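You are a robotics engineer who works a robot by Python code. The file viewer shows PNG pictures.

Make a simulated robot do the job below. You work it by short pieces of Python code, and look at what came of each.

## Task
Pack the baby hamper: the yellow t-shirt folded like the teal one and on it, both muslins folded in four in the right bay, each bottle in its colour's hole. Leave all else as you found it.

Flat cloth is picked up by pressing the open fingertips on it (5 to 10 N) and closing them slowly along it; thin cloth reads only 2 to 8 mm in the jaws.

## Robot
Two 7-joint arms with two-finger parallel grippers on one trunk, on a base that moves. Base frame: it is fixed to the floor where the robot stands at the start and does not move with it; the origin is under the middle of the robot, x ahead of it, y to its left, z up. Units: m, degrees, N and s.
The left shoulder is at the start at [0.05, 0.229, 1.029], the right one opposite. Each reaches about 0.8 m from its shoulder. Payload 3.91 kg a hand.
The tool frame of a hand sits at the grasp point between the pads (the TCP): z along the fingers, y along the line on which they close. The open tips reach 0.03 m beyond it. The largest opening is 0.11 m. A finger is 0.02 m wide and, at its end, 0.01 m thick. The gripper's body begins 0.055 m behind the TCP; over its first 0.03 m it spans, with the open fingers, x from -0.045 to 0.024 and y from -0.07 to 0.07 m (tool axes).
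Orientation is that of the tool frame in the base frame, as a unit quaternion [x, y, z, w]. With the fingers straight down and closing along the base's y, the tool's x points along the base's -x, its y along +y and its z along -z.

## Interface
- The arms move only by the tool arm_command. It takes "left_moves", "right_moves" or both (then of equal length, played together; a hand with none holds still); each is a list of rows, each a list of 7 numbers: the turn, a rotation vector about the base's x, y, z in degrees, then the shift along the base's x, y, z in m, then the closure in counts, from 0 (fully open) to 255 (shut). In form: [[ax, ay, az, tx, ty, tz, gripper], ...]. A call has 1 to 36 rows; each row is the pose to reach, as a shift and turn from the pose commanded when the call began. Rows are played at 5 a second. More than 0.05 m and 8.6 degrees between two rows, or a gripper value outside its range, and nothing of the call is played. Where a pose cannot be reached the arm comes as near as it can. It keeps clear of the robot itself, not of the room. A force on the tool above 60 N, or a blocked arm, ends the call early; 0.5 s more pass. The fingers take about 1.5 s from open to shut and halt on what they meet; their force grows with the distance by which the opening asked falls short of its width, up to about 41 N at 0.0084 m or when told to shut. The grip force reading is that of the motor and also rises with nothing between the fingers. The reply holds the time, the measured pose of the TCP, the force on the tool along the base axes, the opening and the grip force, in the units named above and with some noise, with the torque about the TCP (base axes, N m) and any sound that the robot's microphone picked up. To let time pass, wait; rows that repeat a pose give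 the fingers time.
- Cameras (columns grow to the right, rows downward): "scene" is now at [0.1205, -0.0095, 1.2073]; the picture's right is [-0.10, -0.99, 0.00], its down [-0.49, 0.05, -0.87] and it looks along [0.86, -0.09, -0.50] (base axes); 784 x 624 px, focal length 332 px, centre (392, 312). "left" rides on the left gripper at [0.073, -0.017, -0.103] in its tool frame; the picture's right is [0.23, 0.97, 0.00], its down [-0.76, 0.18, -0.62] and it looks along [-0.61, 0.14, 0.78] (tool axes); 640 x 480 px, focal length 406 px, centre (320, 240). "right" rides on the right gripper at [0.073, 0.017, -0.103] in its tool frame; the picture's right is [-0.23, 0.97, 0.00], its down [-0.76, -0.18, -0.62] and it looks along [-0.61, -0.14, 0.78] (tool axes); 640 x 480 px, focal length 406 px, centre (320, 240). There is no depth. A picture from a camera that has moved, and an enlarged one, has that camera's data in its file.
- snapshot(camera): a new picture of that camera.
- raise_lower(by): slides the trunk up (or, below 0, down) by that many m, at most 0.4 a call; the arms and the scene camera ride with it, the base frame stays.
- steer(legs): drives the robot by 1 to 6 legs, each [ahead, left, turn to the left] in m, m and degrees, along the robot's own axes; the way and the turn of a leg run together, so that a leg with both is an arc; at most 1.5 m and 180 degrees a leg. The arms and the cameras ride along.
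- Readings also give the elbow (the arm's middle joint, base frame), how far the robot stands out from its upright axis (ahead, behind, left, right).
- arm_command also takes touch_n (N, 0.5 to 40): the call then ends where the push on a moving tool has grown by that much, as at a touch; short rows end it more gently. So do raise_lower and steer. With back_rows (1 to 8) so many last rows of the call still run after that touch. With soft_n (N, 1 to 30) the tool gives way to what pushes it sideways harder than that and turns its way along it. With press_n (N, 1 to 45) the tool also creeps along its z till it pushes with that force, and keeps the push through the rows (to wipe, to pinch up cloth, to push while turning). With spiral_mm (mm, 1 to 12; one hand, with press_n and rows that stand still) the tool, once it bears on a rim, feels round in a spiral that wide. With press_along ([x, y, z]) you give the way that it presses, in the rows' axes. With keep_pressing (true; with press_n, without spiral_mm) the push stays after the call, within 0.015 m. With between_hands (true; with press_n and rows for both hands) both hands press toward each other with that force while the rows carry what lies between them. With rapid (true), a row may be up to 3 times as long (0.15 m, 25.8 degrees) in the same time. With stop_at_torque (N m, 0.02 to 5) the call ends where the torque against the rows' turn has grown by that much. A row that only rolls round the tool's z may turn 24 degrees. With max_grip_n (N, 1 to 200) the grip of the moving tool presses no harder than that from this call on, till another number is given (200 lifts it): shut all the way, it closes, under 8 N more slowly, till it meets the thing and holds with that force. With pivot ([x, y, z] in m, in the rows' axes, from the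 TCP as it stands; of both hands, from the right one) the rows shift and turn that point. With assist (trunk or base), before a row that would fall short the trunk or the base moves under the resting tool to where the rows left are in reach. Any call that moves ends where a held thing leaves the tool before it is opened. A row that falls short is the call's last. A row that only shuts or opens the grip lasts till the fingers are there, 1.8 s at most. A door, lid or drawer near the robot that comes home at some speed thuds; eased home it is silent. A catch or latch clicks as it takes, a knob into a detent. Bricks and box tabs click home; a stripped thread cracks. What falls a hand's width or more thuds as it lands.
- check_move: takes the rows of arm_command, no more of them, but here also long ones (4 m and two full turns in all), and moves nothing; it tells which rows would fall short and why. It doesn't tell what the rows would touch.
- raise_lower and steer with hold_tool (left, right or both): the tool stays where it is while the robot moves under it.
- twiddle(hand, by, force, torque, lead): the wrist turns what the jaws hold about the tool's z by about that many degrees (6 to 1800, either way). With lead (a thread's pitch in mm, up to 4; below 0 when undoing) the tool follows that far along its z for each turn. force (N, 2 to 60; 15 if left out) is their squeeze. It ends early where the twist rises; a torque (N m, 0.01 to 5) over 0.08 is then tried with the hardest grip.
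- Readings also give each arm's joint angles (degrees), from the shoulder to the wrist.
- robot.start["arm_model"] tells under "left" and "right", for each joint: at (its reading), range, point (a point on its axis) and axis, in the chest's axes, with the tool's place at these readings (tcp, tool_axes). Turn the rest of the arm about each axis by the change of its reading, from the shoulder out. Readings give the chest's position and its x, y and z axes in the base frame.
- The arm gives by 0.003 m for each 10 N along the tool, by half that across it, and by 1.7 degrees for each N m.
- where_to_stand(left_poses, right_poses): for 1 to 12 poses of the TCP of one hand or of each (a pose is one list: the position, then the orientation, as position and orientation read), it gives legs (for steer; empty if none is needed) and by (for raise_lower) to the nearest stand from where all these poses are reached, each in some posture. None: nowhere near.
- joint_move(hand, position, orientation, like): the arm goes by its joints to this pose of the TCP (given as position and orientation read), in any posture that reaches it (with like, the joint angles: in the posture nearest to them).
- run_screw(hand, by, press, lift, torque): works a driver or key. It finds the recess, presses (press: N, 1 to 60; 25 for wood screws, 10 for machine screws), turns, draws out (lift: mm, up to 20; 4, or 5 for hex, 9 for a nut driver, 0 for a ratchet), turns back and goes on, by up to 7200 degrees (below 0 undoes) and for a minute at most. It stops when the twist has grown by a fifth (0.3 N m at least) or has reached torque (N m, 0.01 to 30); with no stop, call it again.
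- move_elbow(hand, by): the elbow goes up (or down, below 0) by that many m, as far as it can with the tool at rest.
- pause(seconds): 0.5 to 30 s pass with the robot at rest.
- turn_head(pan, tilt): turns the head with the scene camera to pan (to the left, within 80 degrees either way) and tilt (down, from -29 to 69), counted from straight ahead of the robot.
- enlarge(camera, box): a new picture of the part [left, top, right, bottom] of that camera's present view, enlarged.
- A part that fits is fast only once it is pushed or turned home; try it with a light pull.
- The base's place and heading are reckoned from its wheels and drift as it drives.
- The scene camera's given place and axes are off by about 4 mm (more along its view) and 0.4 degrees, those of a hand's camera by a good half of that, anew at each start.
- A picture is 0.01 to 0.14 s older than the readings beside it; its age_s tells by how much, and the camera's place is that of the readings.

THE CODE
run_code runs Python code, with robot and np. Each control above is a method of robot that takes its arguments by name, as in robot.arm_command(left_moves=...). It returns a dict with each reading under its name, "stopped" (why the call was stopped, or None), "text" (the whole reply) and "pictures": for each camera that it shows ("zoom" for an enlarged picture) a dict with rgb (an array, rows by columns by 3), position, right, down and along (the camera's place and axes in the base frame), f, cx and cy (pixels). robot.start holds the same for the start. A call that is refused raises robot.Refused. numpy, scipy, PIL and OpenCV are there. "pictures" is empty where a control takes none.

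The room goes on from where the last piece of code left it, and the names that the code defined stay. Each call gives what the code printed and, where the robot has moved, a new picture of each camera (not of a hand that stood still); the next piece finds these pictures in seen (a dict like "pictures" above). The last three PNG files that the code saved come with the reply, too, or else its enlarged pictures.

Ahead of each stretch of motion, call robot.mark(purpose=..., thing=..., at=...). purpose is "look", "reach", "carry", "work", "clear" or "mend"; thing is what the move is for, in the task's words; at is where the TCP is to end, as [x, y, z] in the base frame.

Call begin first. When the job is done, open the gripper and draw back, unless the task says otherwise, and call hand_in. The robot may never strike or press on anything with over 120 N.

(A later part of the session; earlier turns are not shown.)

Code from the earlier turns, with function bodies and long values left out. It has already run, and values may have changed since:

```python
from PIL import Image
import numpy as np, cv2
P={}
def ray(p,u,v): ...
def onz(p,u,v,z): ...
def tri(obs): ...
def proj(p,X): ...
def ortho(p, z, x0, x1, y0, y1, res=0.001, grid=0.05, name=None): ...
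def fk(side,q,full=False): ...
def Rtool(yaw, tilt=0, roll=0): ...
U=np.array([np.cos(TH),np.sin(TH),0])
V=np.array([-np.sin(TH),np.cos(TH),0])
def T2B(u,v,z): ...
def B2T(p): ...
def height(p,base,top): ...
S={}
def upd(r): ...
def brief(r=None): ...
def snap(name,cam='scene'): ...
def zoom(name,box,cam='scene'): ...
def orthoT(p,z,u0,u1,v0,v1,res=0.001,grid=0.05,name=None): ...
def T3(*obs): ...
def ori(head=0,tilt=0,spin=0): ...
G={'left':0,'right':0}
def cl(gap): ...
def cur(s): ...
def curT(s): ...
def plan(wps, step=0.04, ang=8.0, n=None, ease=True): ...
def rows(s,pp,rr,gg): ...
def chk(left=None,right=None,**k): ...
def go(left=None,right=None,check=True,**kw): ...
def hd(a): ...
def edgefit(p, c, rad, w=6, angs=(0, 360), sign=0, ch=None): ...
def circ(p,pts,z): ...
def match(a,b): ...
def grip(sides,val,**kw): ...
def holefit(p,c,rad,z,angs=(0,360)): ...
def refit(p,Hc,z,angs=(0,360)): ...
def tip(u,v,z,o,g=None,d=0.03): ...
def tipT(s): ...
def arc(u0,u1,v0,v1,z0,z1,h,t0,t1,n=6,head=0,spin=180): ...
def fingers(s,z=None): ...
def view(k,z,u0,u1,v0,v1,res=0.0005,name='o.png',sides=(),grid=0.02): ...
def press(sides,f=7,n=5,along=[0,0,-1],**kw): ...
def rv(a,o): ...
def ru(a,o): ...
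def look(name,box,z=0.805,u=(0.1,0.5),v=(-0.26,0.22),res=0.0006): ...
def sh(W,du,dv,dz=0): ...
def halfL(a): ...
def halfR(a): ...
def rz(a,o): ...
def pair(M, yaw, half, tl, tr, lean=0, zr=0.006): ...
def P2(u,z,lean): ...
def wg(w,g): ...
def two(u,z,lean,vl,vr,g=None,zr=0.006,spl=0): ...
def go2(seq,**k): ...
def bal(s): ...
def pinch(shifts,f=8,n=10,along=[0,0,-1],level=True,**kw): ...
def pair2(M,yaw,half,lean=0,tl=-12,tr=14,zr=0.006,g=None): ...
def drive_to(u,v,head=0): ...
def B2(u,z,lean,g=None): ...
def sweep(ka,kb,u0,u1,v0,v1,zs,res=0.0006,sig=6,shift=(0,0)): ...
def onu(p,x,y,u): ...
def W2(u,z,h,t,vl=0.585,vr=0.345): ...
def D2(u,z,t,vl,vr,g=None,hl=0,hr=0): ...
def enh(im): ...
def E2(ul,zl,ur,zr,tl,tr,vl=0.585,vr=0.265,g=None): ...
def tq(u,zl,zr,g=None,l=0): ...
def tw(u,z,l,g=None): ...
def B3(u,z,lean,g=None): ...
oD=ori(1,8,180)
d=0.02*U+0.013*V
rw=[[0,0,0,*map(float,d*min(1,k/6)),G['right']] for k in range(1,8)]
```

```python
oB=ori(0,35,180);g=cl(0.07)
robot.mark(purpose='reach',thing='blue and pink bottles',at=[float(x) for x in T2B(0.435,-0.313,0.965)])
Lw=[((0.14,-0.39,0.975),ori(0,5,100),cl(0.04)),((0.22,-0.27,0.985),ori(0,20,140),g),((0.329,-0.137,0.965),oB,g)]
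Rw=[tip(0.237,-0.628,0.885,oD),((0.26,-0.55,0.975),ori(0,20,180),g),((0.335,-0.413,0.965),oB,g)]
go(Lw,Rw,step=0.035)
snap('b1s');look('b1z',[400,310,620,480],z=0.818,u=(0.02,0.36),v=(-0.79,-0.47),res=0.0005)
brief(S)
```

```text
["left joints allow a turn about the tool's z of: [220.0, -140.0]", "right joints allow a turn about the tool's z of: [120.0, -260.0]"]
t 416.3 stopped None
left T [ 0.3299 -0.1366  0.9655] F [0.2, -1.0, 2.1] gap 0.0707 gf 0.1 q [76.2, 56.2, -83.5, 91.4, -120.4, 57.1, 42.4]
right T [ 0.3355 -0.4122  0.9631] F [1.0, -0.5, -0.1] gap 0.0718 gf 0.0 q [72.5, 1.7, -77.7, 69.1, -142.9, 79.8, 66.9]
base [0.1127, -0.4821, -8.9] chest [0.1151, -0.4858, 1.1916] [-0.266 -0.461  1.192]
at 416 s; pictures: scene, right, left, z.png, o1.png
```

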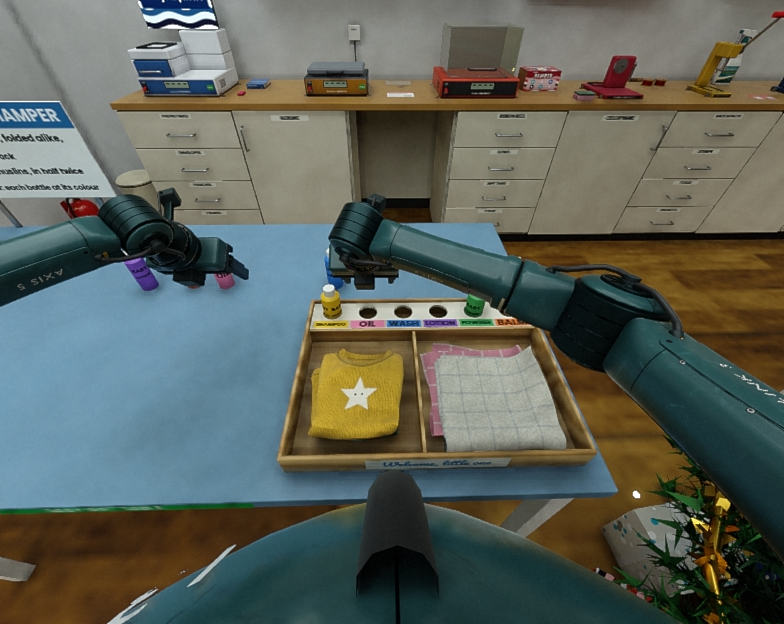

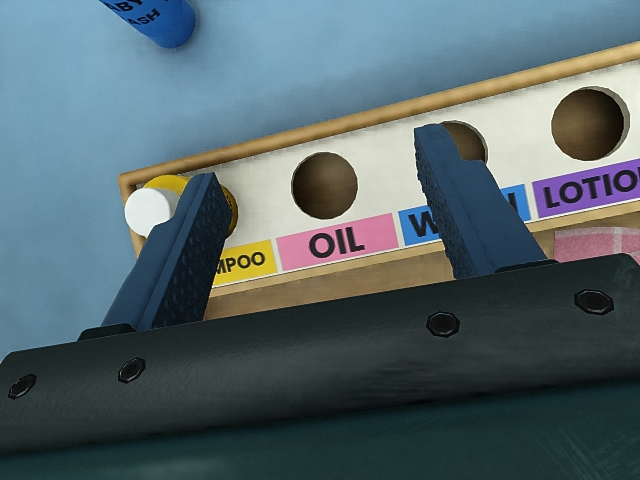

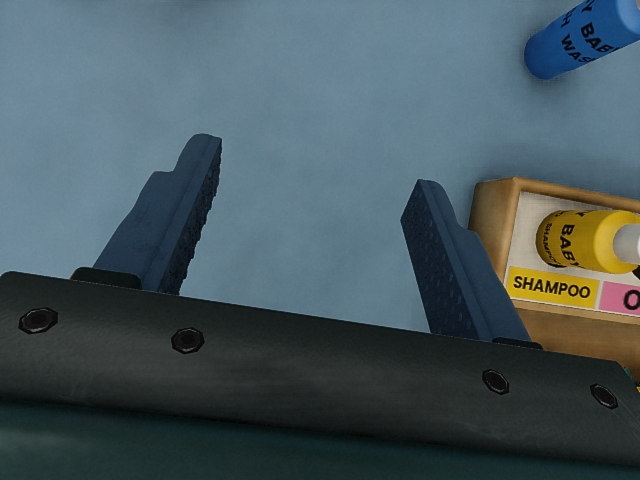

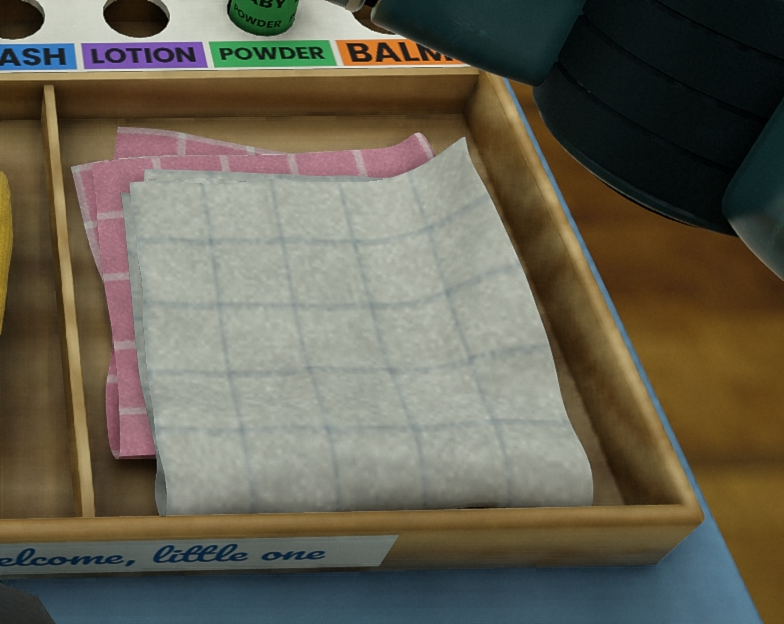

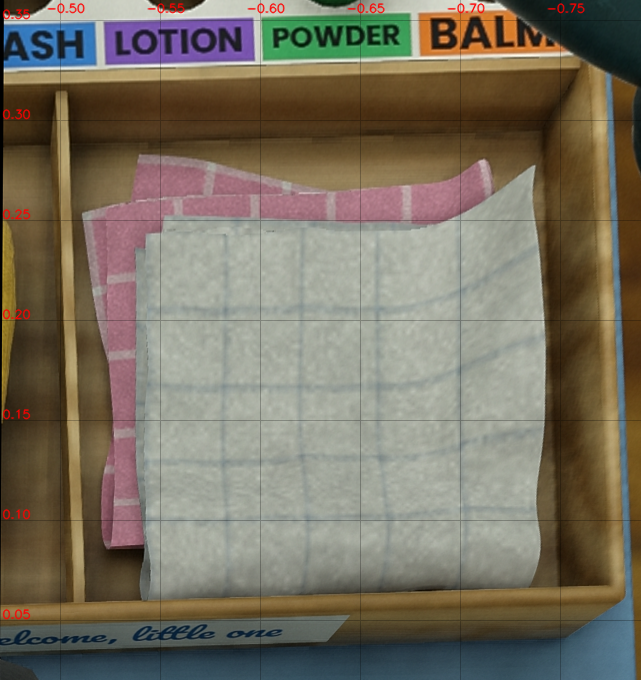

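```python
ax=np.array(S['chest axes'][0]);h=np.degrees(np.arctan2(ax@V,ax@U));print(h)
r=drive_to(-0.168,-0.361,h)
snap('b2s');snap('b2r','right');snap('b2l','left');brief(S)
```

```text
0.5394620622176041
leg [0.099 0.099 0.   ]
t 418.1 stopped None
left T [ 0.4257 -0.0378  0.9642] F [0.2, -0.9, 2.0] gap 0.0707 gf 0.1 q [76.2, 56.2, -83.6, 91.4, -120.5, 57.1, 42.3]
right T [ 0.4313 -0.3134  0.9629] F [1.0, -0.5, -0.3] gap 0.0718 gf 0.1 q [72.5, 1.8, -77.6, 69.3, -143.0, 79.8, 67.0]
base [0.2255, -0.4011, -8.5] chest [0.2258, -0.4046, 1.1916] [-0.17  -0.363  1.192]
at 418 s; pictures: scene, right, left
```

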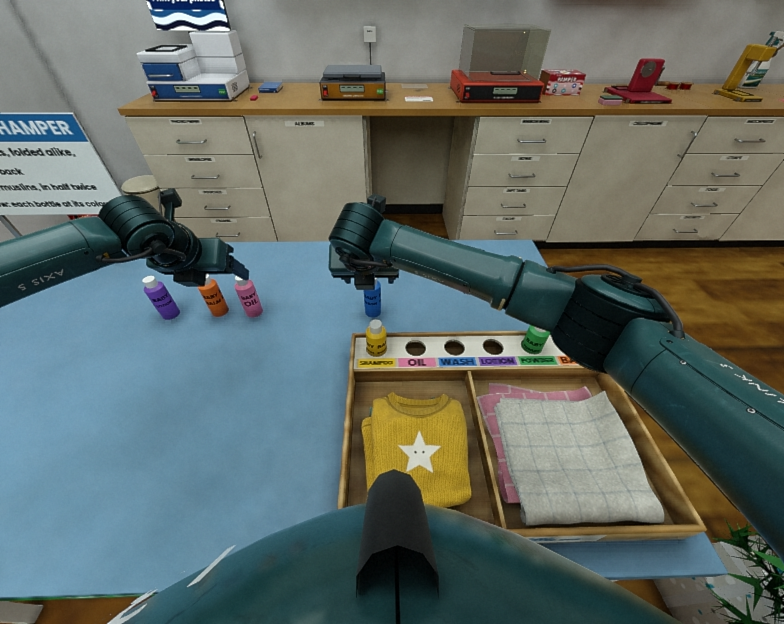

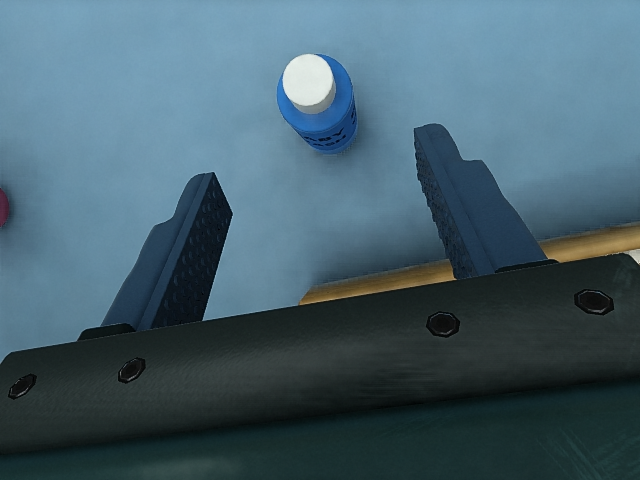

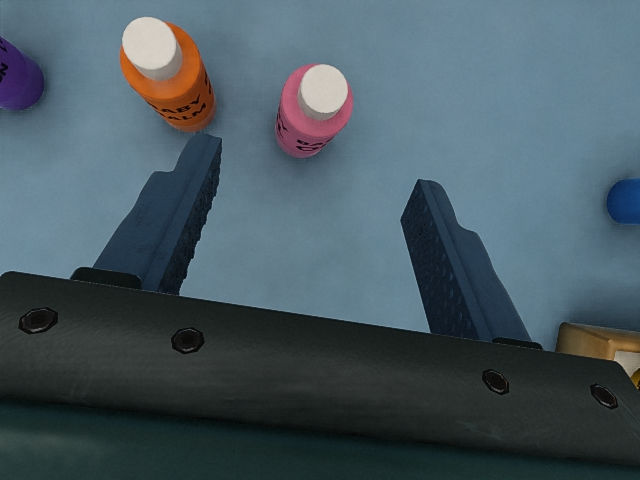

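```python
def capfit(k,c,rad,z,angs=(0,360)):
    pts=edgefit(P[k],c,rad,w=4,angs=angs);return circ(P[k],pts,z)
cb=capfit('b2r',(308,80),(25,26),0.905);cp=capfit('b2l',(324,89),(24,25),0.899);co=capfit('b2l',(149,43),(27,26),0.899)
print(cb,cp,co)
print('purple base',B2T(onz(P['b2l'],18,83,0.797)), 'blue base by left',B2T(onz(P['b2l'],630,202,0.797)))
print('scene purple',B2T(onz(P['b2s'],149,280,0.9)),B2T(onz(P['b2s'],169,312,0.8)))
def bgrasp(c,head,z=0.880,tilt=35,back=0.0085): 
    p=np.array(c[:2])-back*hd(head)[:2];return ((p[0],p[1],z),ori(head,tilt,180))
chk([(*bgrasp(cp,0),cl(0.06))],[(*bgrasp(cb,0),cl(0.06))])
```

```text
[ 0.4957 -0.3123  0.0113] [ 0.4875 -0.0378  0.011 ] [0.4889 0.0411 0.0111]
purple base [0.4777 0.1491 0.797 ] blue base by left [ 0.4892 -0.3072  0.797 ]
scene purple [0.4743 0.1546 0.9   ] [0.4791 0.1627 0.8   ]
rows 4 every row is in reach
at 418 s; pictures: scene
```

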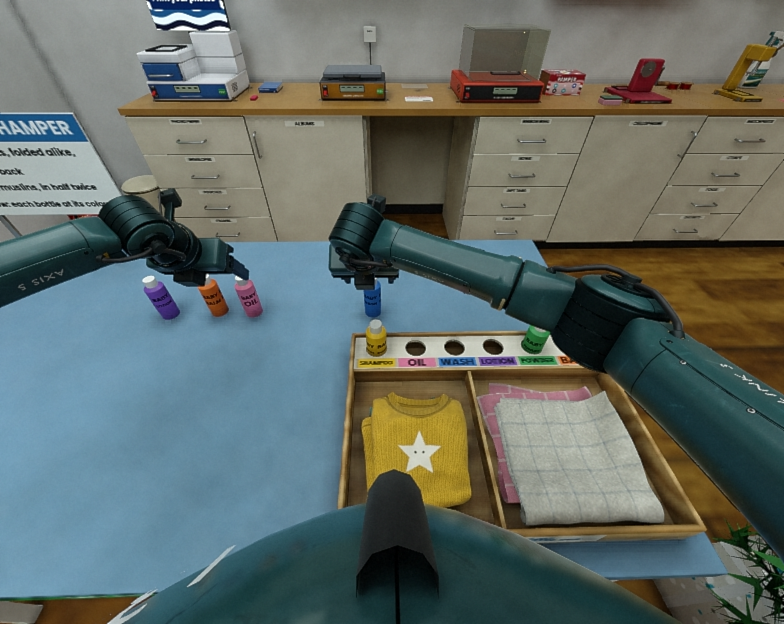

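```python
gl=bgrasp(cp,0,0.875);gr=bgrasp(cb,0,0.880)
robot.mark(purpose='reach',thing='blue and pink bottles',at=T2B(*gr[0]).tolist())
go([(*gl,cl(0.058))],[(*gr,cl(0.06))],step=0.025)
snap('b3r','right');snap('b3l','left')
grip(['left','right'],255,max_grip_n=14)
brief(S)
```

```text
["left joints allow a turn about the tool's z of: [220.0, -170.0]", "right joints allow a turn about the tool's z of: [120.0, -240.0]"]
t 421.9 stopped None
left T [ 0.479  -0.0375  0.8749] F [0.0, -1.1, 2.1] gap 0.0369 gf 12.1 q [68.9, 43.4, -84.6, 68.5, -120.8, 45.3, 35.3]
right T [ 0.4874 -0.312   0.8802] F [1.1, -0.8, -0.3] gap 0.0372 gf 11.4 q [68.8, -9.3, -79.4, 38.1, -143.2, 60.3, 57.3]
base [0.2259, -0.4008, -8.5] chest [0.2258, -0.4046, 1.1916] [-0.17  -0.363  1.192]
at 422 s; pictures: scene, right, left
```

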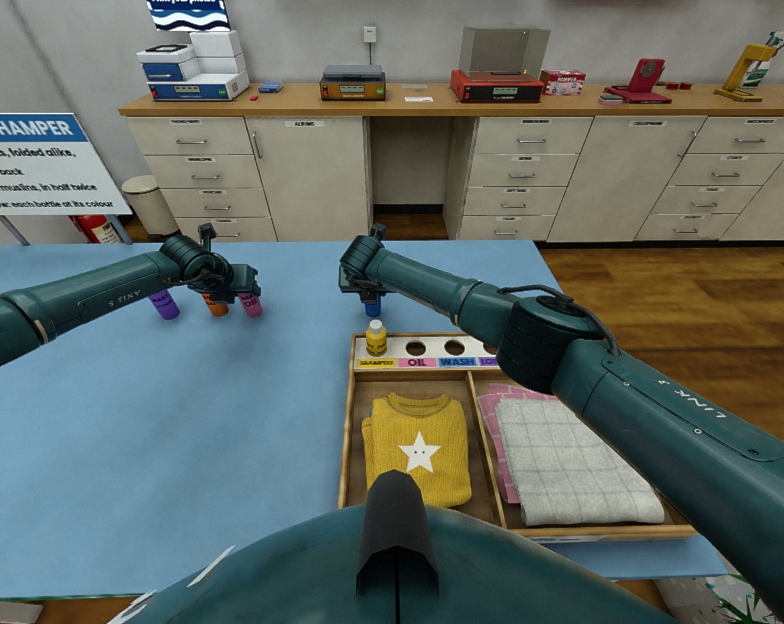

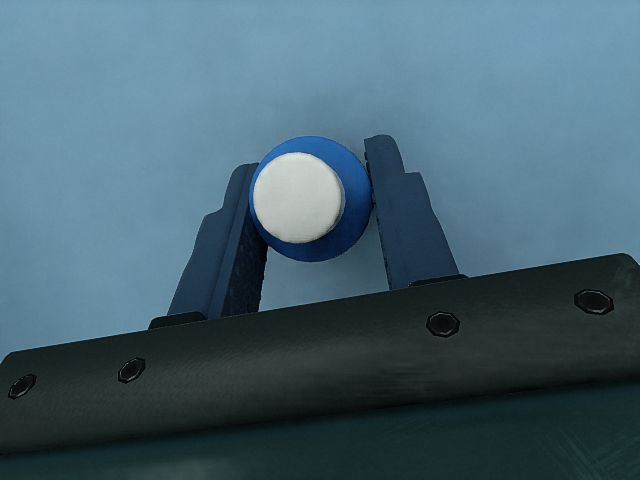

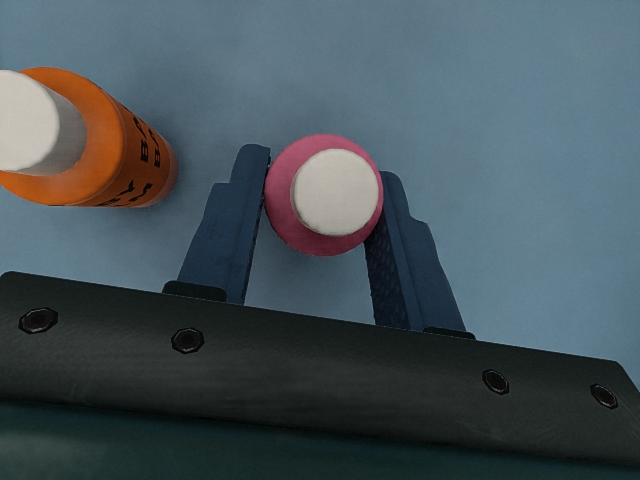

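```python
snap('b4r','right');snap('b4l','left')
def heldoff(s,k,c,rad,zc):
    cc=capfit(k,c,rad,zc);p=B2T(cur(s)[0]);return cc[:2]-p[:2],cc
offR,cc=heldoff('right','b4r',(296,198),(43,45),0.905);print(offR,cc)
offL,cc=heldoff('left','b4l',(337,192),(42,43),0.899);print(offL,cc)
robot.mark(purpose='carry',thing='blue bottle',at=T2B(0.292,-0.479,0.955).tolist())
Rw=[((0.485,-0.315,0.93),None,None),((0.45,-0.42,0.96),None,None),((0.37,-0.478,0.96),None,None),((0.292,-0.479,0.955),None,None)]
Lw=[((0.474,-0.04,0.925),None,None),((0.42,-0.075,0.95),None,None),((0.35,-0.125,0.952),None,None),((0.29,-0.18,0.95),None,None)]
go(Lw,Rw,step=0.035)
snap('b5r','right');brief(S)
```

```text
[0.0077 0.0008] [ 0.4951 -0.3112  0.0113]
[ 0.0092 -0.0002] [ 0.4881 -0.0377  0.0109]
["left joints allow a turn about the tool's z of: [280.0, -130.0]", "right joints allow a turn about the tool's z of: [120.0, -290.0]"]
t 424.8 stopped None
left T [ 0.2896 -0.1801  0.9505] F [0.4, -1.0, 1.1] gap 0.0367 gf 11.9 q [71.7, 51.5, -87.1, 124.8, -139.9, 78.0, 77.3]
right T [ 0.2919 -0.4788  0.9546] F [1.0, -0.7, -1.1] gap 0.0372 gf 11.5 q [62.7, 39.1, -76.8, 122.1, -144.8, 90.2, 77.4]
base [0.2259, -0.4008, -8.5] chest [0.226, -0.4045, 1.1916] [-0.17  -0.363  1.192]
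at 425 s; pictures: scene, right, left
```

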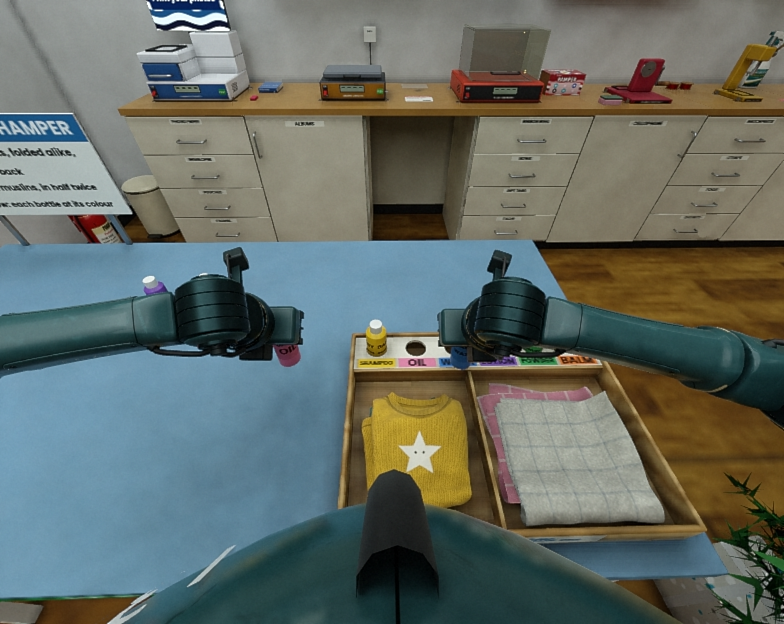

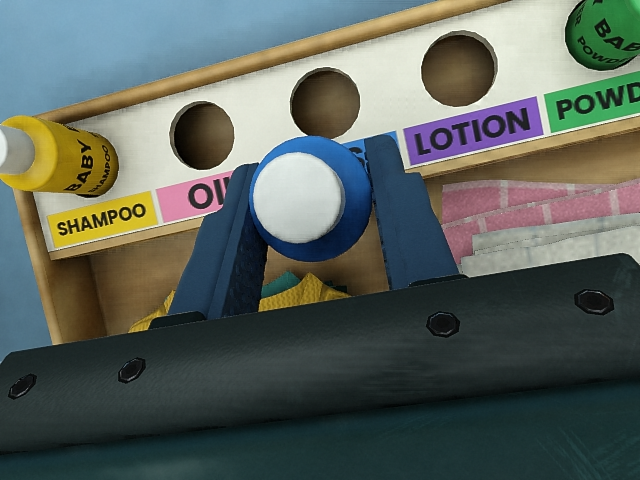

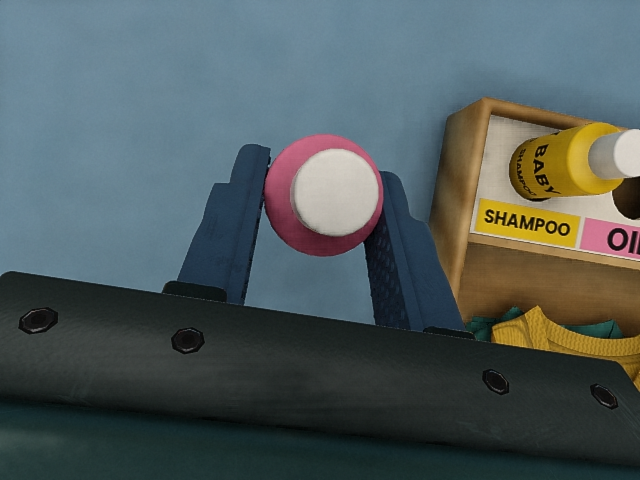

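```python
H={}
H[3]=holefit(P['b5r'],(325,103),35,0.845,angs=(150,400));H[2]=holefit(P['b5r'],(201,136),33,0.845);H[4]=holefit(P['b5r'],(459,68),38,0.845)
print(H,(H[2]+H[4])/2)
o2,cc=heldoff('right','b5r',(296,198),(43,45),B2T(cur('right')[0])[2]+0.025);print(o2,cc)
```

```text
{3: array([ 0.3585, -0.4798,  0.0202]), 2: array([ 0.3561, -0.4042,  0.0203]), 4: array([ 0.3608, -0.5553,  0.0202])} [ 0.3585 -0.4798  0.0202]
[0.0078 0.0013] [ 0.2997 -0.4775  0.0113]
at 425 s; pictures: none, as the robot has not moved
```

```python
def insert(s,Hc,off,zg,thing):
    p=np.array(Hc[:2])-off
    robot.mark(purpose='carry',thing=thing,at=T2B(p[0],p[1],zg+0.007).tolist())
    go(**{s:[((p[0]-0.004,p[1],zg+0.066),None,None),((p[0],p[1],zg+0.052),None,None)]},step=0.025)
    e=B2T(cur(s)[0])[:2]-p;print('err',e.round(4))
    r=go(**{s:[((p[0],p[1],zg+0.002),None,None)]},step=0.005,ease=False,touch_n=4)
    z=B2T(cur(s)[0])[2];print('z',round(z,4),'rise',round(z-zg,4),r['stopped']);brief(S)
    return z-zg
dz=insert('right',H[3],np.array([0.0078,0.001]),0.880,'blue bottle')
```

```text
["right joints allow a turn about the tool's z of: [120.0, -280.0]"]
err [ 0.0003 -0.0009]
["right joints allow a turn about the tool's z of: [120.0, -290.0]", "stopped in row 11 (right hand): the force on the tool changed by as much as was asked; the commanded pose now lies on the row's line, as far along as the tool got"]
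z 0.8865 rise 0.0065 stopped in row 11 (right hand): the force on the tool changed by as much as was asked; the commanded pose now lies on the row's line, as far along as the tool got
t 429.3 stopped stopped in row 11 (right hand): the force on the tool changed by as much as was asked; the commanded pose now lies on the row's line, as far along as the tool got
left T [ 0.2901 -0.1802  0.9505] F [0.3, -1.0, 1.3] gap 0.0369 gf 12.3 q [71.8, 51.6, -87.0, 124.7, -139.7, 77.9, 77.2]
right T [ 0.3503 -0.4802  0.8865] F [0.9, -0.4, 0.4] gap 0.0372 gf 11.3 q [59.0, 35.4, -79.5, 104.9, -149.4, 76.2, 72.6]
base [0.2259, -0.4008, -8.5] chest [0.2259, -0.4046, 1.1907] [-0.17  -0.363  1.191]
at 429 s; pictures: scene, right
```

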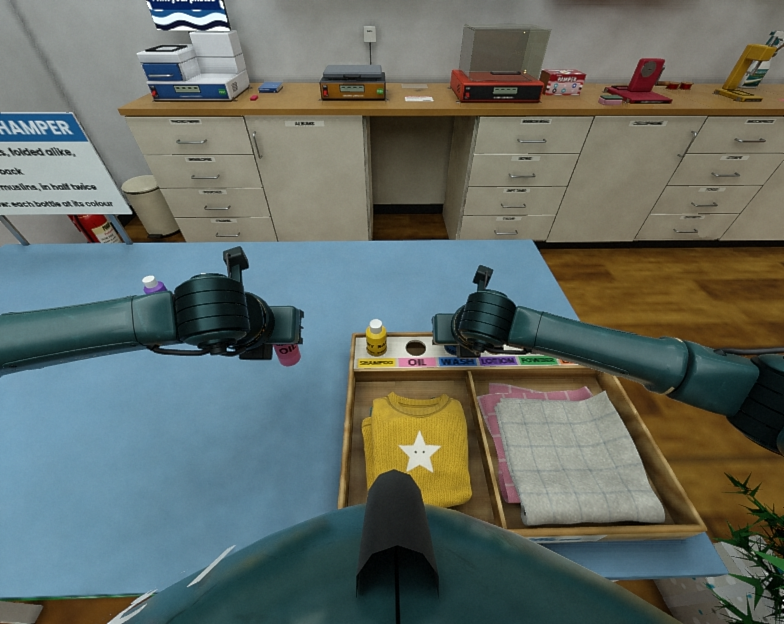

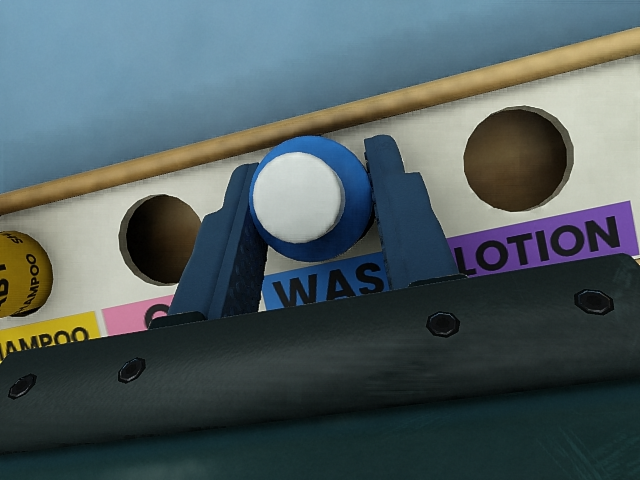

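```python
robot.mark(purpose='clear',thing='blue bottle',at=T2B(0.27,-0.79,1.0).tolist())
grip(['right'],cl(0.054))
p=B2T(cur('right')[0])
Rw=[((p[0]-0.035,p[1],0.945),None,None),((0.285,-0.58,0.985),None,None),((0.27,-0.79,1.0),ori(0,25,180),None)]
Lw=[((0.289,-0.19,0.95),None,None),((0.285,-0.28,0.95),None,None),((0.284,-0.402,0.95),None,None)]
robot.mark(purpose='carry',thing='pink bottle',at=T2B(0.284,-0.402,0.95).tolist())
go(Lw,Rw,step=0.035)
snap('b6l','left');brief(S)
```

```text
["left joints allow a turn about the tool's z of: [290.0, -100.0]", "right joints allow a turn about the tool's z of: [140.0, -200.0]"]
t 432.9 stopped None
left T [ 0.2834 -0.4024  0.9501] F [0.4, -1.0, 1.3] gap 0.0369 gf 11.6 q [71.7, 8.9, -87.9, 103.5, -143.1, 94.6, 90.6]
right T [ 0.27   -0.7899  1.0002] F [0.9, -0.5, 0.0] gap 0.0541 gf 0.1 q [60.9, 89.2, -64.1, 114.1, -103.5, 64.6, 28.3]
base [0.2259, -0.4008, -8.5] chest [0.2259, -0.4046, 1.1904] [-0.17  -0.363  1.19 ]
at 433 s; pictures: scene, right, left
```

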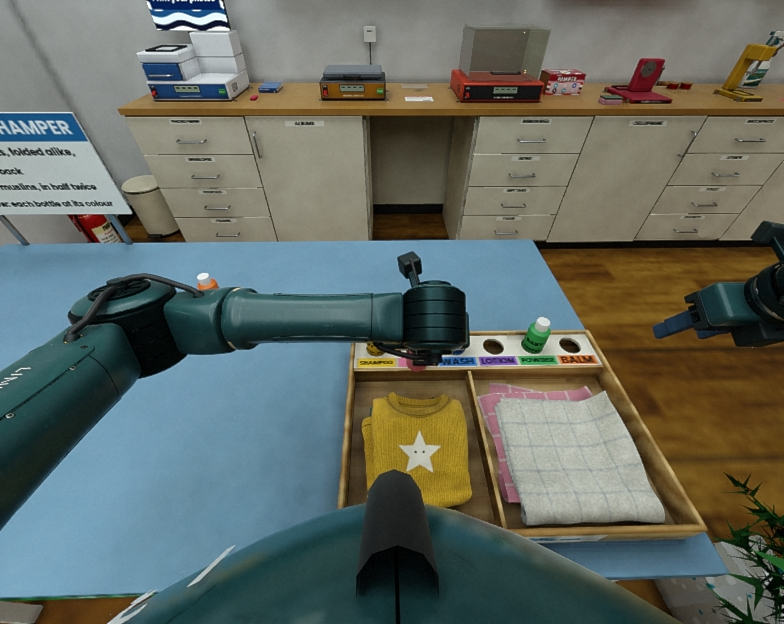

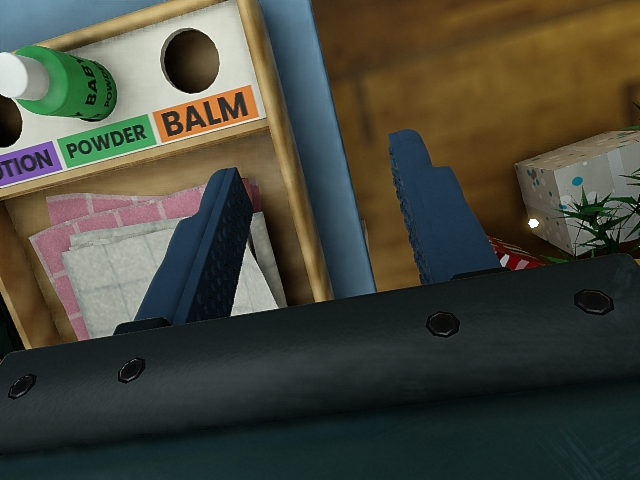

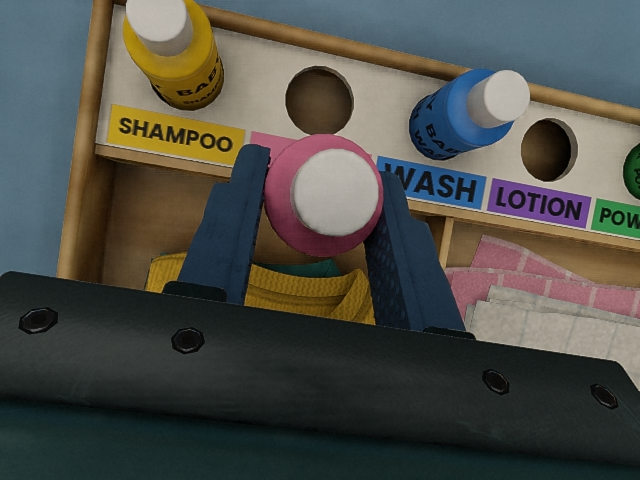

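```python
h2=holefit(P['b6l'],(320,100),34,0.837,angs=(130,410));h4=holefit(P['b6l'],(549,149),30,0.837);print(h2,h4)
o2,cc=heldoff('left','b6l',(337,192),(42,43),B2T(cur('left')[0])[2]+0.024);print(o2,cc)
if abs(h2[2]-0.0203)<0.0008 and np.linalg.norm(h2[:2]-H[2][:2])<0.012:
    dz=insert('left',h2,(offL+o2)/2,0.875,'pink bottle')
```

```text
[ 0.353  -0.4051  0.0201] [ 0.3559 -0.5539  0.0198]
[ 0.0091 -0.0002] [ 0.2925 -0.4026  0.0109]
["left joints allow a turn about the tool's z of: [280.0, -100.0]"]
err [0.0007 0.0006]
["left joints allow a turn about the tool's z of: [290.0, -100.0]", "stopped in row 10 (left hand): the force on the tool changed by as much as was asked; the commanded pose now lies on the row's line, as far along as the tool got"]
z 0.8818 rise 0.0068 stopped in row 10 (left hand): the force on the tool changed by as much as was asked; the commanded pose now lies on the row's line, as far along as the tool got
t 437.1 stopped stopped in row 10 (left hand): the force on the tool changed by as much as was asked; the commanded pose now lies on the row's line, as far along as the tool got
left T [ 0.3437 -0.4056  0.8818] F [0.0, -1.1, 2.1] gap 0.0369 gf 12.0 q [67.2, 6.4, -90.8, 85.8, -147.5, 80.3, 84.4]
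right T [ 0.2703 -0.7898  1.0002] F [0.6, -0.4, 0.0] gap 0.0541 gf 0.1 q [61.0, 88.8, -64.0, 113.8, -103.3, 65.4, 28.2]
base [0.2259, -0.4008, -8.5] chest [0.2259, -0.4046, 1.1903] [-0.17  -0.363  1.19 ]
at 437 s; pictures: scene, left
```

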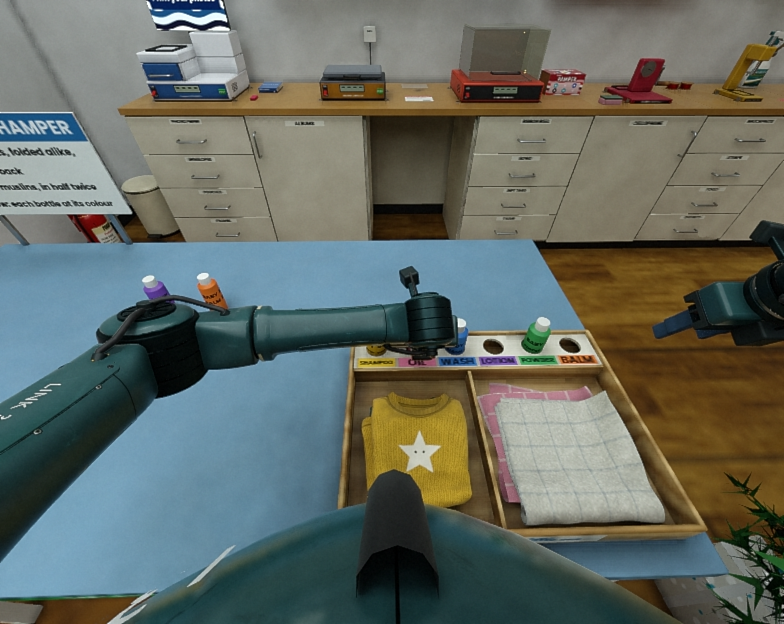

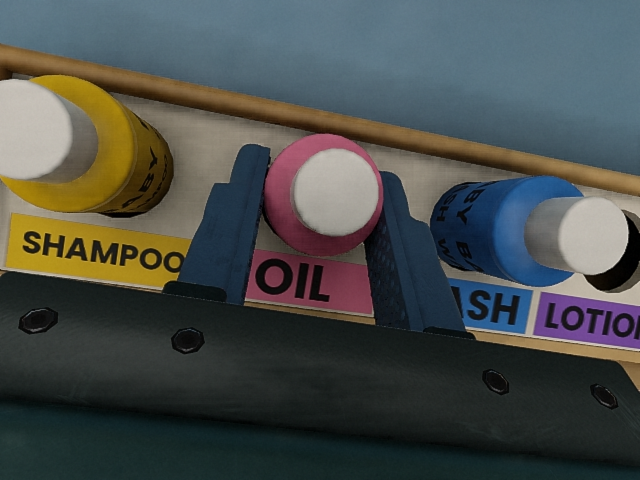

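```python
robot.mark(purpose='clear',thing='pink bottle',at=T2B(0.31,-0.405,0.955).tolist())
grip(['left'],cl(0.053))
p=B2T(cur('left')[0])
robot.mark(purpose='reach',thing='purple bottle',at=T2B(0.417,0.145,0.96).tolist())
Lw=[((p[0]-0.035,p[1],0.945),None,None),((0.305,-0.33,0.97),None,None),((0.36,-0.08,0.975),None,cl(0.066)),((0.417,0.145,0.96),ori(6,35,180),cl(0.066))]
go(Lw,step=0.045)
snap('b7l','left');brief(S)
```

```text
["left joints allow a turn about the tool's z of: [190.0, -160.0]"]
t 441.7 stopped None
left T [0.4167 0.1454 0.9602] F [0.2, -0.9, 2.1] gap 0.0658 gf 0.2 q [72.0, 66.5, -77.8, 73.4, -104.4, 50.1, 15.3]
right T [ 0.2703 -0.7898  1.0002] F [0.7, -0.3, -0.1] gap 0.0541 gf 0.1 q [61.0, 88.8, -64.0, 113.8, -103.3, 65.4, 28.2]
base [0.2259, -0.4008, -8.5] chest [0.2259, -0.4046, 1.1906] [-0.17  -0.363  1.191]
at 442 s; pictures: scene, left
```

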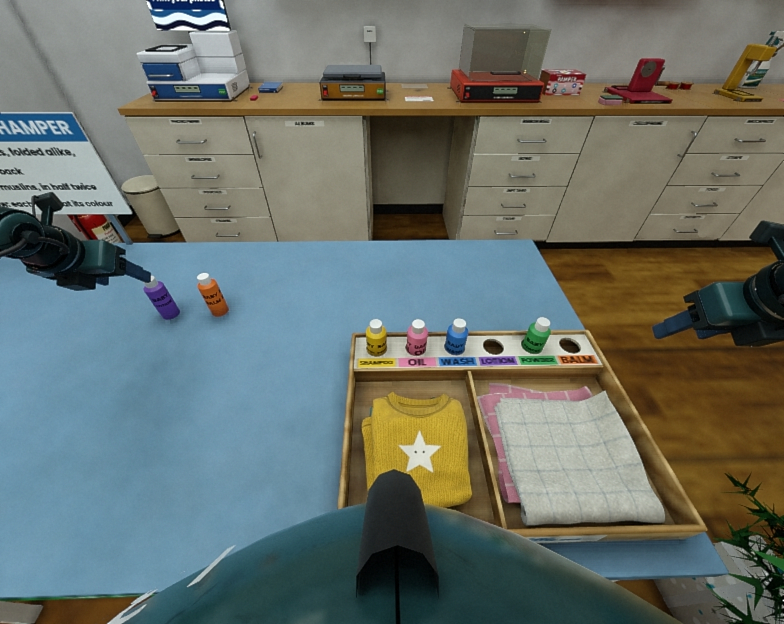

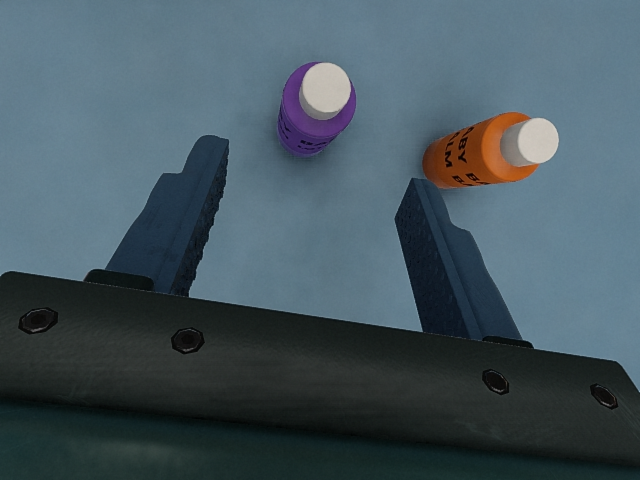

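```python
cu=capfit('b7l',(326,88),(25,25),0.899);print(cu)
gl=bgrasp(cu,6,0.875)
carry=[((gl[0][0]-0.008,gl[0][1],0.925),None,None),((0.39,0.06,0.965),None,None),((0.29,-0.25,0.975),ori(0,35,180),None),((0.28,-0.46,0.965),None,None),((0.282,-0.554,0.95),None,None)]
t=chk([(*gl,cl(0.058))]+carry+[((0.347,-0.554,0.93),None,None),((0.347,-0.554,0.877),None,None)])
if t.startswith('every') and abs(cu[2]-0.011)<0.0006:
    robot.mark(purpose='reach',thing='purple bottle',at=T2B(*gl[0]).tolist())
    go([(*gl,cl(0.058))],step=0.025)
    grip(['left'],255,max_grip_n=14);brief(S)
    if 0.034<S['left_opening']<0.04 if 'left_opening' in S else True:
        robot.mark(purpose='carry',thing='purple bottle',at=T2B(0.282,-0.554,0.95).tolist())
        go(carry,step=0.045)
        snap('b8l','left');brief(S)
print([k for k in S if k.startswith('left')])
```

```text
[0.4767 0.1511 0.011 ]
rows 28 left hand would fall short: row 27, 28 (row 27: joint 2 at its end (1 is at the shoulder); short by 0.005 m and 0.0 degrees; the last pose is in reach with the trunk moved by -0.05 m; with assist the robot looks for a place from which the rows are in reach)
['left_position', 'left_orientation', 'left_contact_force', 'left_wrist_torque', 'left_finger_gap', 'left_gripper_force', 'left_joint angles', 'left_elbow', "left joints allow a turn about the tool's z of", 'left hand out of reach, approached as far as the arm can', 'left_mean force', 'left_still pressing with']
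at 442 s; pictures: scene
```

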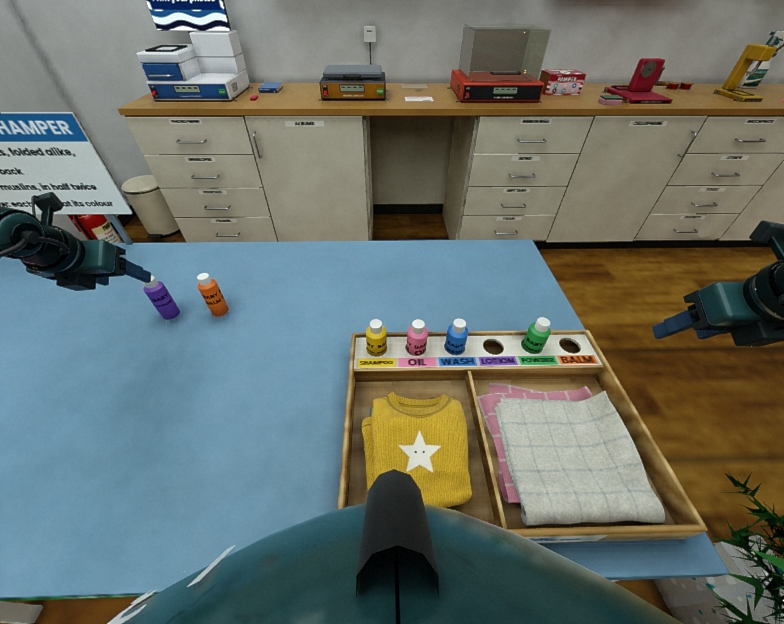

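```python
oH=ori(-12,35,180);d=hd(-12)[:2];h4c=np.array([0.356,-0.554])
pre=h4c-0.074*d;tg=h4c-0.009*d
carry=[((gl[0][0]-0.008,gl[0][1],0.925),None,None),((0.39,0.06,0.965),None,None),((0.29,-0.25,0.975),ori(-6,35,180),None),((0.28,-0.45,0.965),ori(-10,35,180),None),((pre[0],pre[1],0.95),oH,None)]
t=chk([(*gl,cl(0.058))]+carry+[((*tg,0.93),None,None),((*tg,0.877),None,None)])
if t.startswith('every'):
    robot.mark(purpose='reach',thing='purple bottle',at=T2B(*gl[0]).tolist())
    go([(*gl,cl(0.058))],step=0.025)
    grip(['left'],255,max_grip_n=14);brief(S)
    if 0.034<S['left_finger_gap']<0.04:
        robot.mark(purpose='carry',thing='purple bottle',at=T2B(*pre,0.95).tolist())
        go(carry,step=0.045)
        snap('b8l','left');brief(S)
```

```text
rows 27 every row is in reach
["left joints allow a turn about the tool's z of: [170.0, -170.0]"]
t 445.3 stopped None
left T [0.4686 0.1501 0.8748] F [0.1, -0.7, 2.2] gap 0.0369 gf 11.4 q [65.9, 49.8, -76.4, 46.1, -98.0, 40.9, 1.1]
right T [ 0.2704 -0.7898  1.0002] F [0.7, -0.4, -0.1] gap 0.0541 gf 0.1 q [61.0, 88.8, -64.0, 113.8, -103.3, 65.4, 28.2]
base [0.2259, -0.4008, -8.5] chest [0.2259, -0.4046, 1.1906] [-0.17  -0.363  1.191]
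["left joints allow a turn about the tool's z of: [270.0, -100.0]"]
t 450.1 stopped None
left T [ 0.2838 -0.5394  0.9503] F [0.3, -0.9, 1.1] gap 0.0369 gf 11.7 q [72.4, -12.6, -88.4, 79.7, -142.6, 85.9, 79.9]
right T [ 0.2705 -0.7898  1.0002] F [0.6, -0.3, 0.1] gap 0.0541 gf 0.1 q [61.1, 88.8, -64.0, 113.8, -103.3, 65.5, 28.2]
base [0.2259, -0.4008, -8.5] chest [0.226, -0.4047, 1.1899] [-0.17  -0.363  1.19 ]
at 450 s; pictures: scene, left
```

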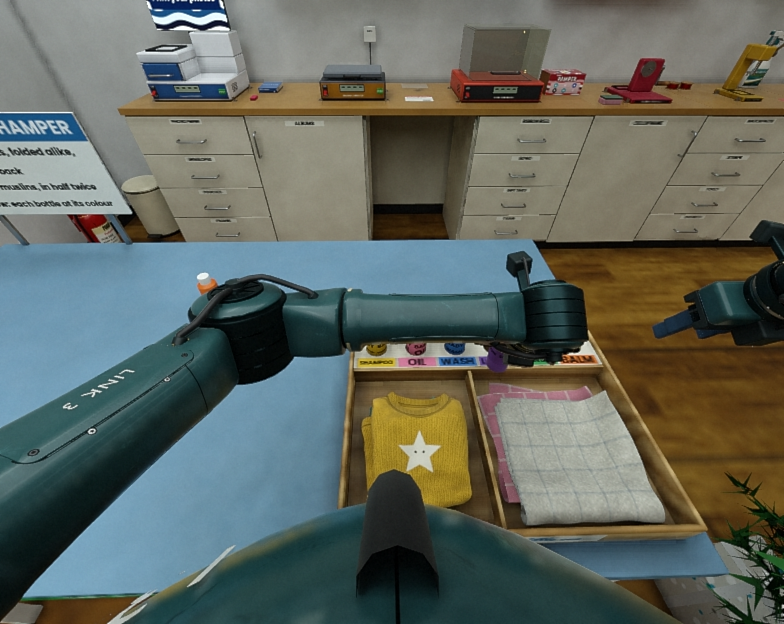

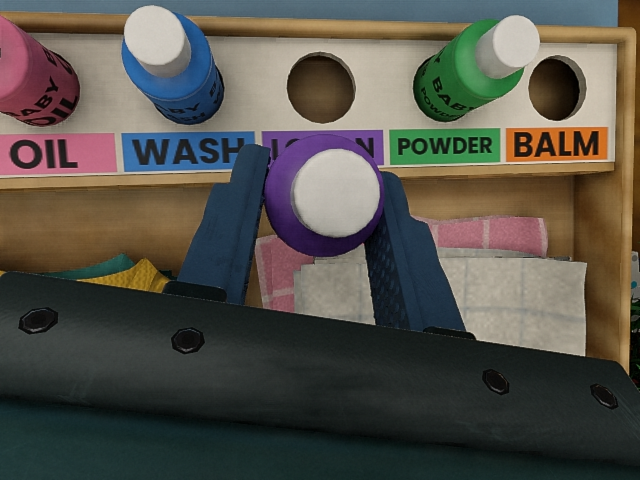

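```python
h4=holefit(P['b8l'],(321,88),35,0.837);h6=holefit(P['b8l'],(557,89),30,0.837);print(h4,h6)
o2,cc=heldoff('left','b8l',(337,192),(42,43),B2T(cur('left')[0])[2]+0.024);print(o2,cc)
if abs(h4[2]-0.0203)<0.0008 and np.linalg.norm(h4[:2]-h4c)<0.01:
    dz=insert('left',h4,o2,0.875,'purple bottle')
```

```text
[ 0.3589 -0.5565  0.0202] [ 0.3618 -0.7055  0.0198]
[ 0.0084 -0.0021] [ 0.2922 -0.5415  0.011 ]
["left joints allow a turn about the tool's z of: [250.0, -110.0]"]
err [-0.0005  0.001 ]
["left joints allow a turn about the tool's z of: [250.0, -110.0]", "stopped in row 10 (left hand): the force on the tool changed by as much as was asked; the commanded pose now lies on the row's line, as far along as the tool got"]
z 0.8819 rise 0.0069 stopped in row 10 (left hand): the force on the tool changed by as much as was asked; the commanded pose now lies on the row's line, as far along as the tool got
t 454.2 stopped stopped in row 10 (left hand): the force on the tool changed by as much as was asked; the commanded pose now lies on the row's line, as far along as the tool got
left T [ 0.3509 -0.5544  0.8819] F [-0.1, -0.9, 2.4] gap 0.0367 gf 12.3 q [67.9, -19.5, -91.3, 53.6, -144.1, 68.4, 70.8]
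right T [ 0.2703 -0.7898  1.0002] F [0.7, -0.4, 0.1] gap 0.0541 gf 0.1 q [61.1, 88.8, -64.0, 113.8, -103.2, 65.5, 28.1]
base [0.2259, -0.4008, -8.5] chest [0.2259, -0.4046, 1.1899] [-0.17  -0.363  1.19 ]
at 454 s; pictures: scene, left
```

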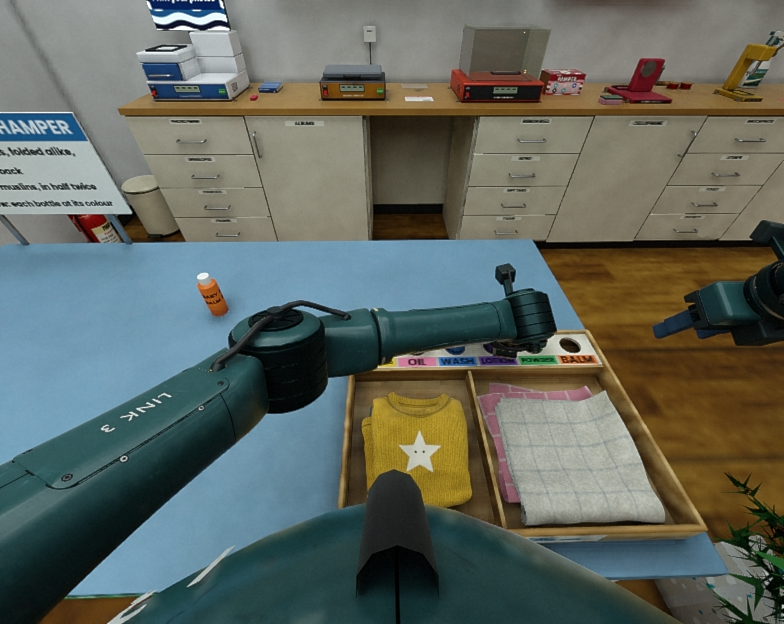

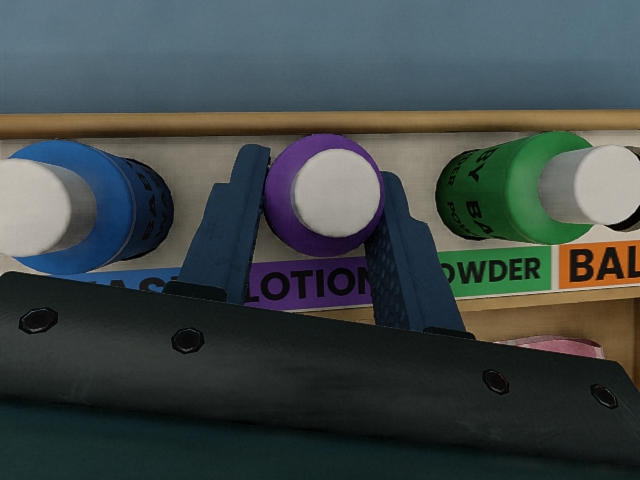

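```python
robot.mark(purpose='clear',thing='purple bottle',at=T2B(0.315,-0.547,0.95).tolist())
grip(['left'],cl(0.053))
p=B2T(cur('left')[0]);d=hd(-12)[:2]
robot.mark(purpose='reach',thing='orange bottle',at=T2B(0.423,0.041,0.96).tolist())
Lw=[((*(p[:2]-0.037*d),0.947),None,None),((0.30,-0.46,0.975),ori(-9,35,180),None),((0.33,-0.2,0.98),ori(-3,35,180),cl(0.066)),((0.423,0.041,0.96),ori(0,35,180),cl(0.066))]
go(Lw,step=0.045)
snap('b9l','left');brief(S)
for hh in (-15,-25,-32):
    d=hd(hh)[:2];e=np.array([0.362,-0.615]);o=ori(hh,35,180)
    chk([((0.33,-0.2,0.975),None,None),((*(e-0.074*d),0.95),o,None),((*(e-0.009*d),0.93),None,None),((*(e-0.009*d),0.877),None,None)])
print([l for l in r['text'].split('\n') if l.startswith('stands')])
```

```text
["left joints allow a turn about the tool's z of: [200.0, -150.0]"]
t 458.8 stopped None
left T [0.4228 0.0408 0.9599] F [0.1, -1.1, 2.1] gap 0.0663 gf 0.0 q [71.1, 62.3, -76.8, 85.3, -113.4, 53.6, 27.0]
right T [ 0.2705 -0.7898  1.0002] F [0.8, -0.4, 0.2] gap 0.0541 gf 0.1 q [61.1, 88.9, -64.0, 113.8, -103.2, 65.5, 28.1]
base [0.2259, -0.4008, -8.5] chest [0.2261, -0.4046, 1.1897] [-0.169 -0.363  1.19 ]
rows 21 left hand would fall short: row 18, 19, 20, 21 (row 18: joint 2 at its end (1 is at the shoulder); short by 0.035 m and 0.0 degrees; no clear posture reaches the last pose from here; it does with the base 0.0 m ahead and -0.1 to the left; it does with the tool turned by [-25.0, -12.0, -12.0] degrees about the base axes; with assist the robot looks for a place from which the rows are in reach)
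rows 21 left hand would fall short: row 19, 20, 21 (row 19: joint 2 at its end (1 is at the shoulder); short by 0.027 m and 0.0 degrees; no clear posture reaches the last pose from here; it does with the base 0.1 m ahead and 0.0 to the left; it does with the tool turned by [-13.0, -4.0, -6.0] degrees about the base axes; with assist the robot looks for a place from which the rows are in reach)
rows 21 left hand would fall short: row 19, 20, 21 (row 19: joint 2 at its end (1 is at the shoulder); short by 0.008 m and 0.0 degrees; the last pose is in reach with the trunk moved by -0.15 m; with assist the robot looks for a place from which the rows are in reach)
['stands out: [0.63, 0.3, 0.54, 0.3]']
at 459 s; pictures: scene, left
```

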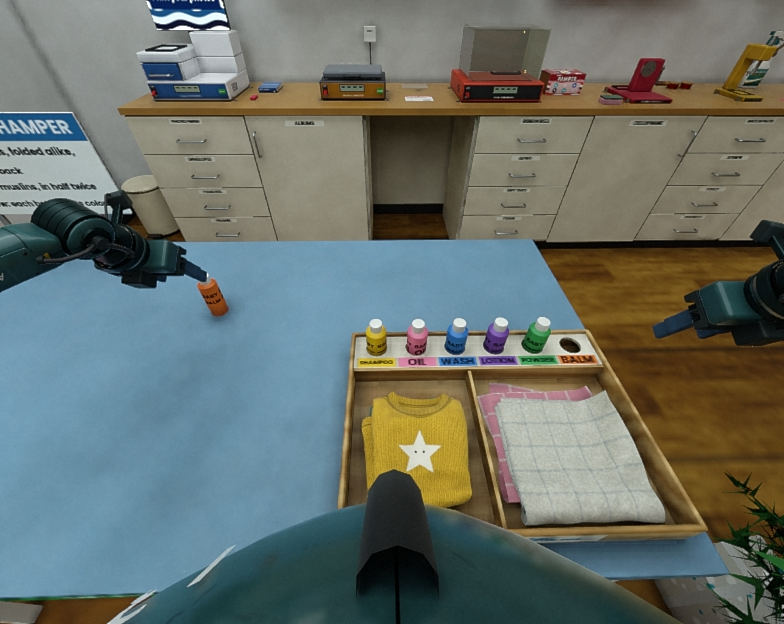

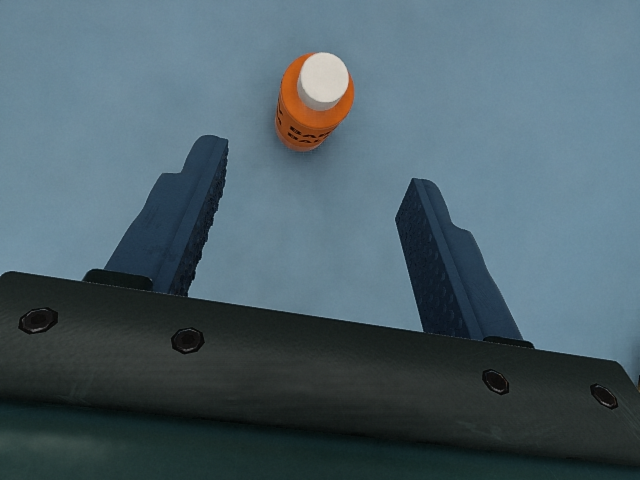

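```python
snap('b9s');snap('b9r','right')
A=P['y2s']['rgb'][410:624,480:784];B=P['b9s']['rgb'][410:624,480:784]
Image.fromarray(np.vstack([cv2.resize(enh(A),None,fx=2.5,fy=2.5),cv2.resize(enh(B),None,fx=2.5,fy=2.5)])).save('z.png')
print(B2T(S['right_elbow']),B2T(S['left_elbow']),[ (k,S[k]) for k in S if 'stand' in k])
```

```text
[-0.0887 -0.9     1.1862] [0.0288 0.1335 1.1419] [('stands out', [0.62, 0.3, 0.56, 0.6])]
at 459 s; pictures: z.png
```

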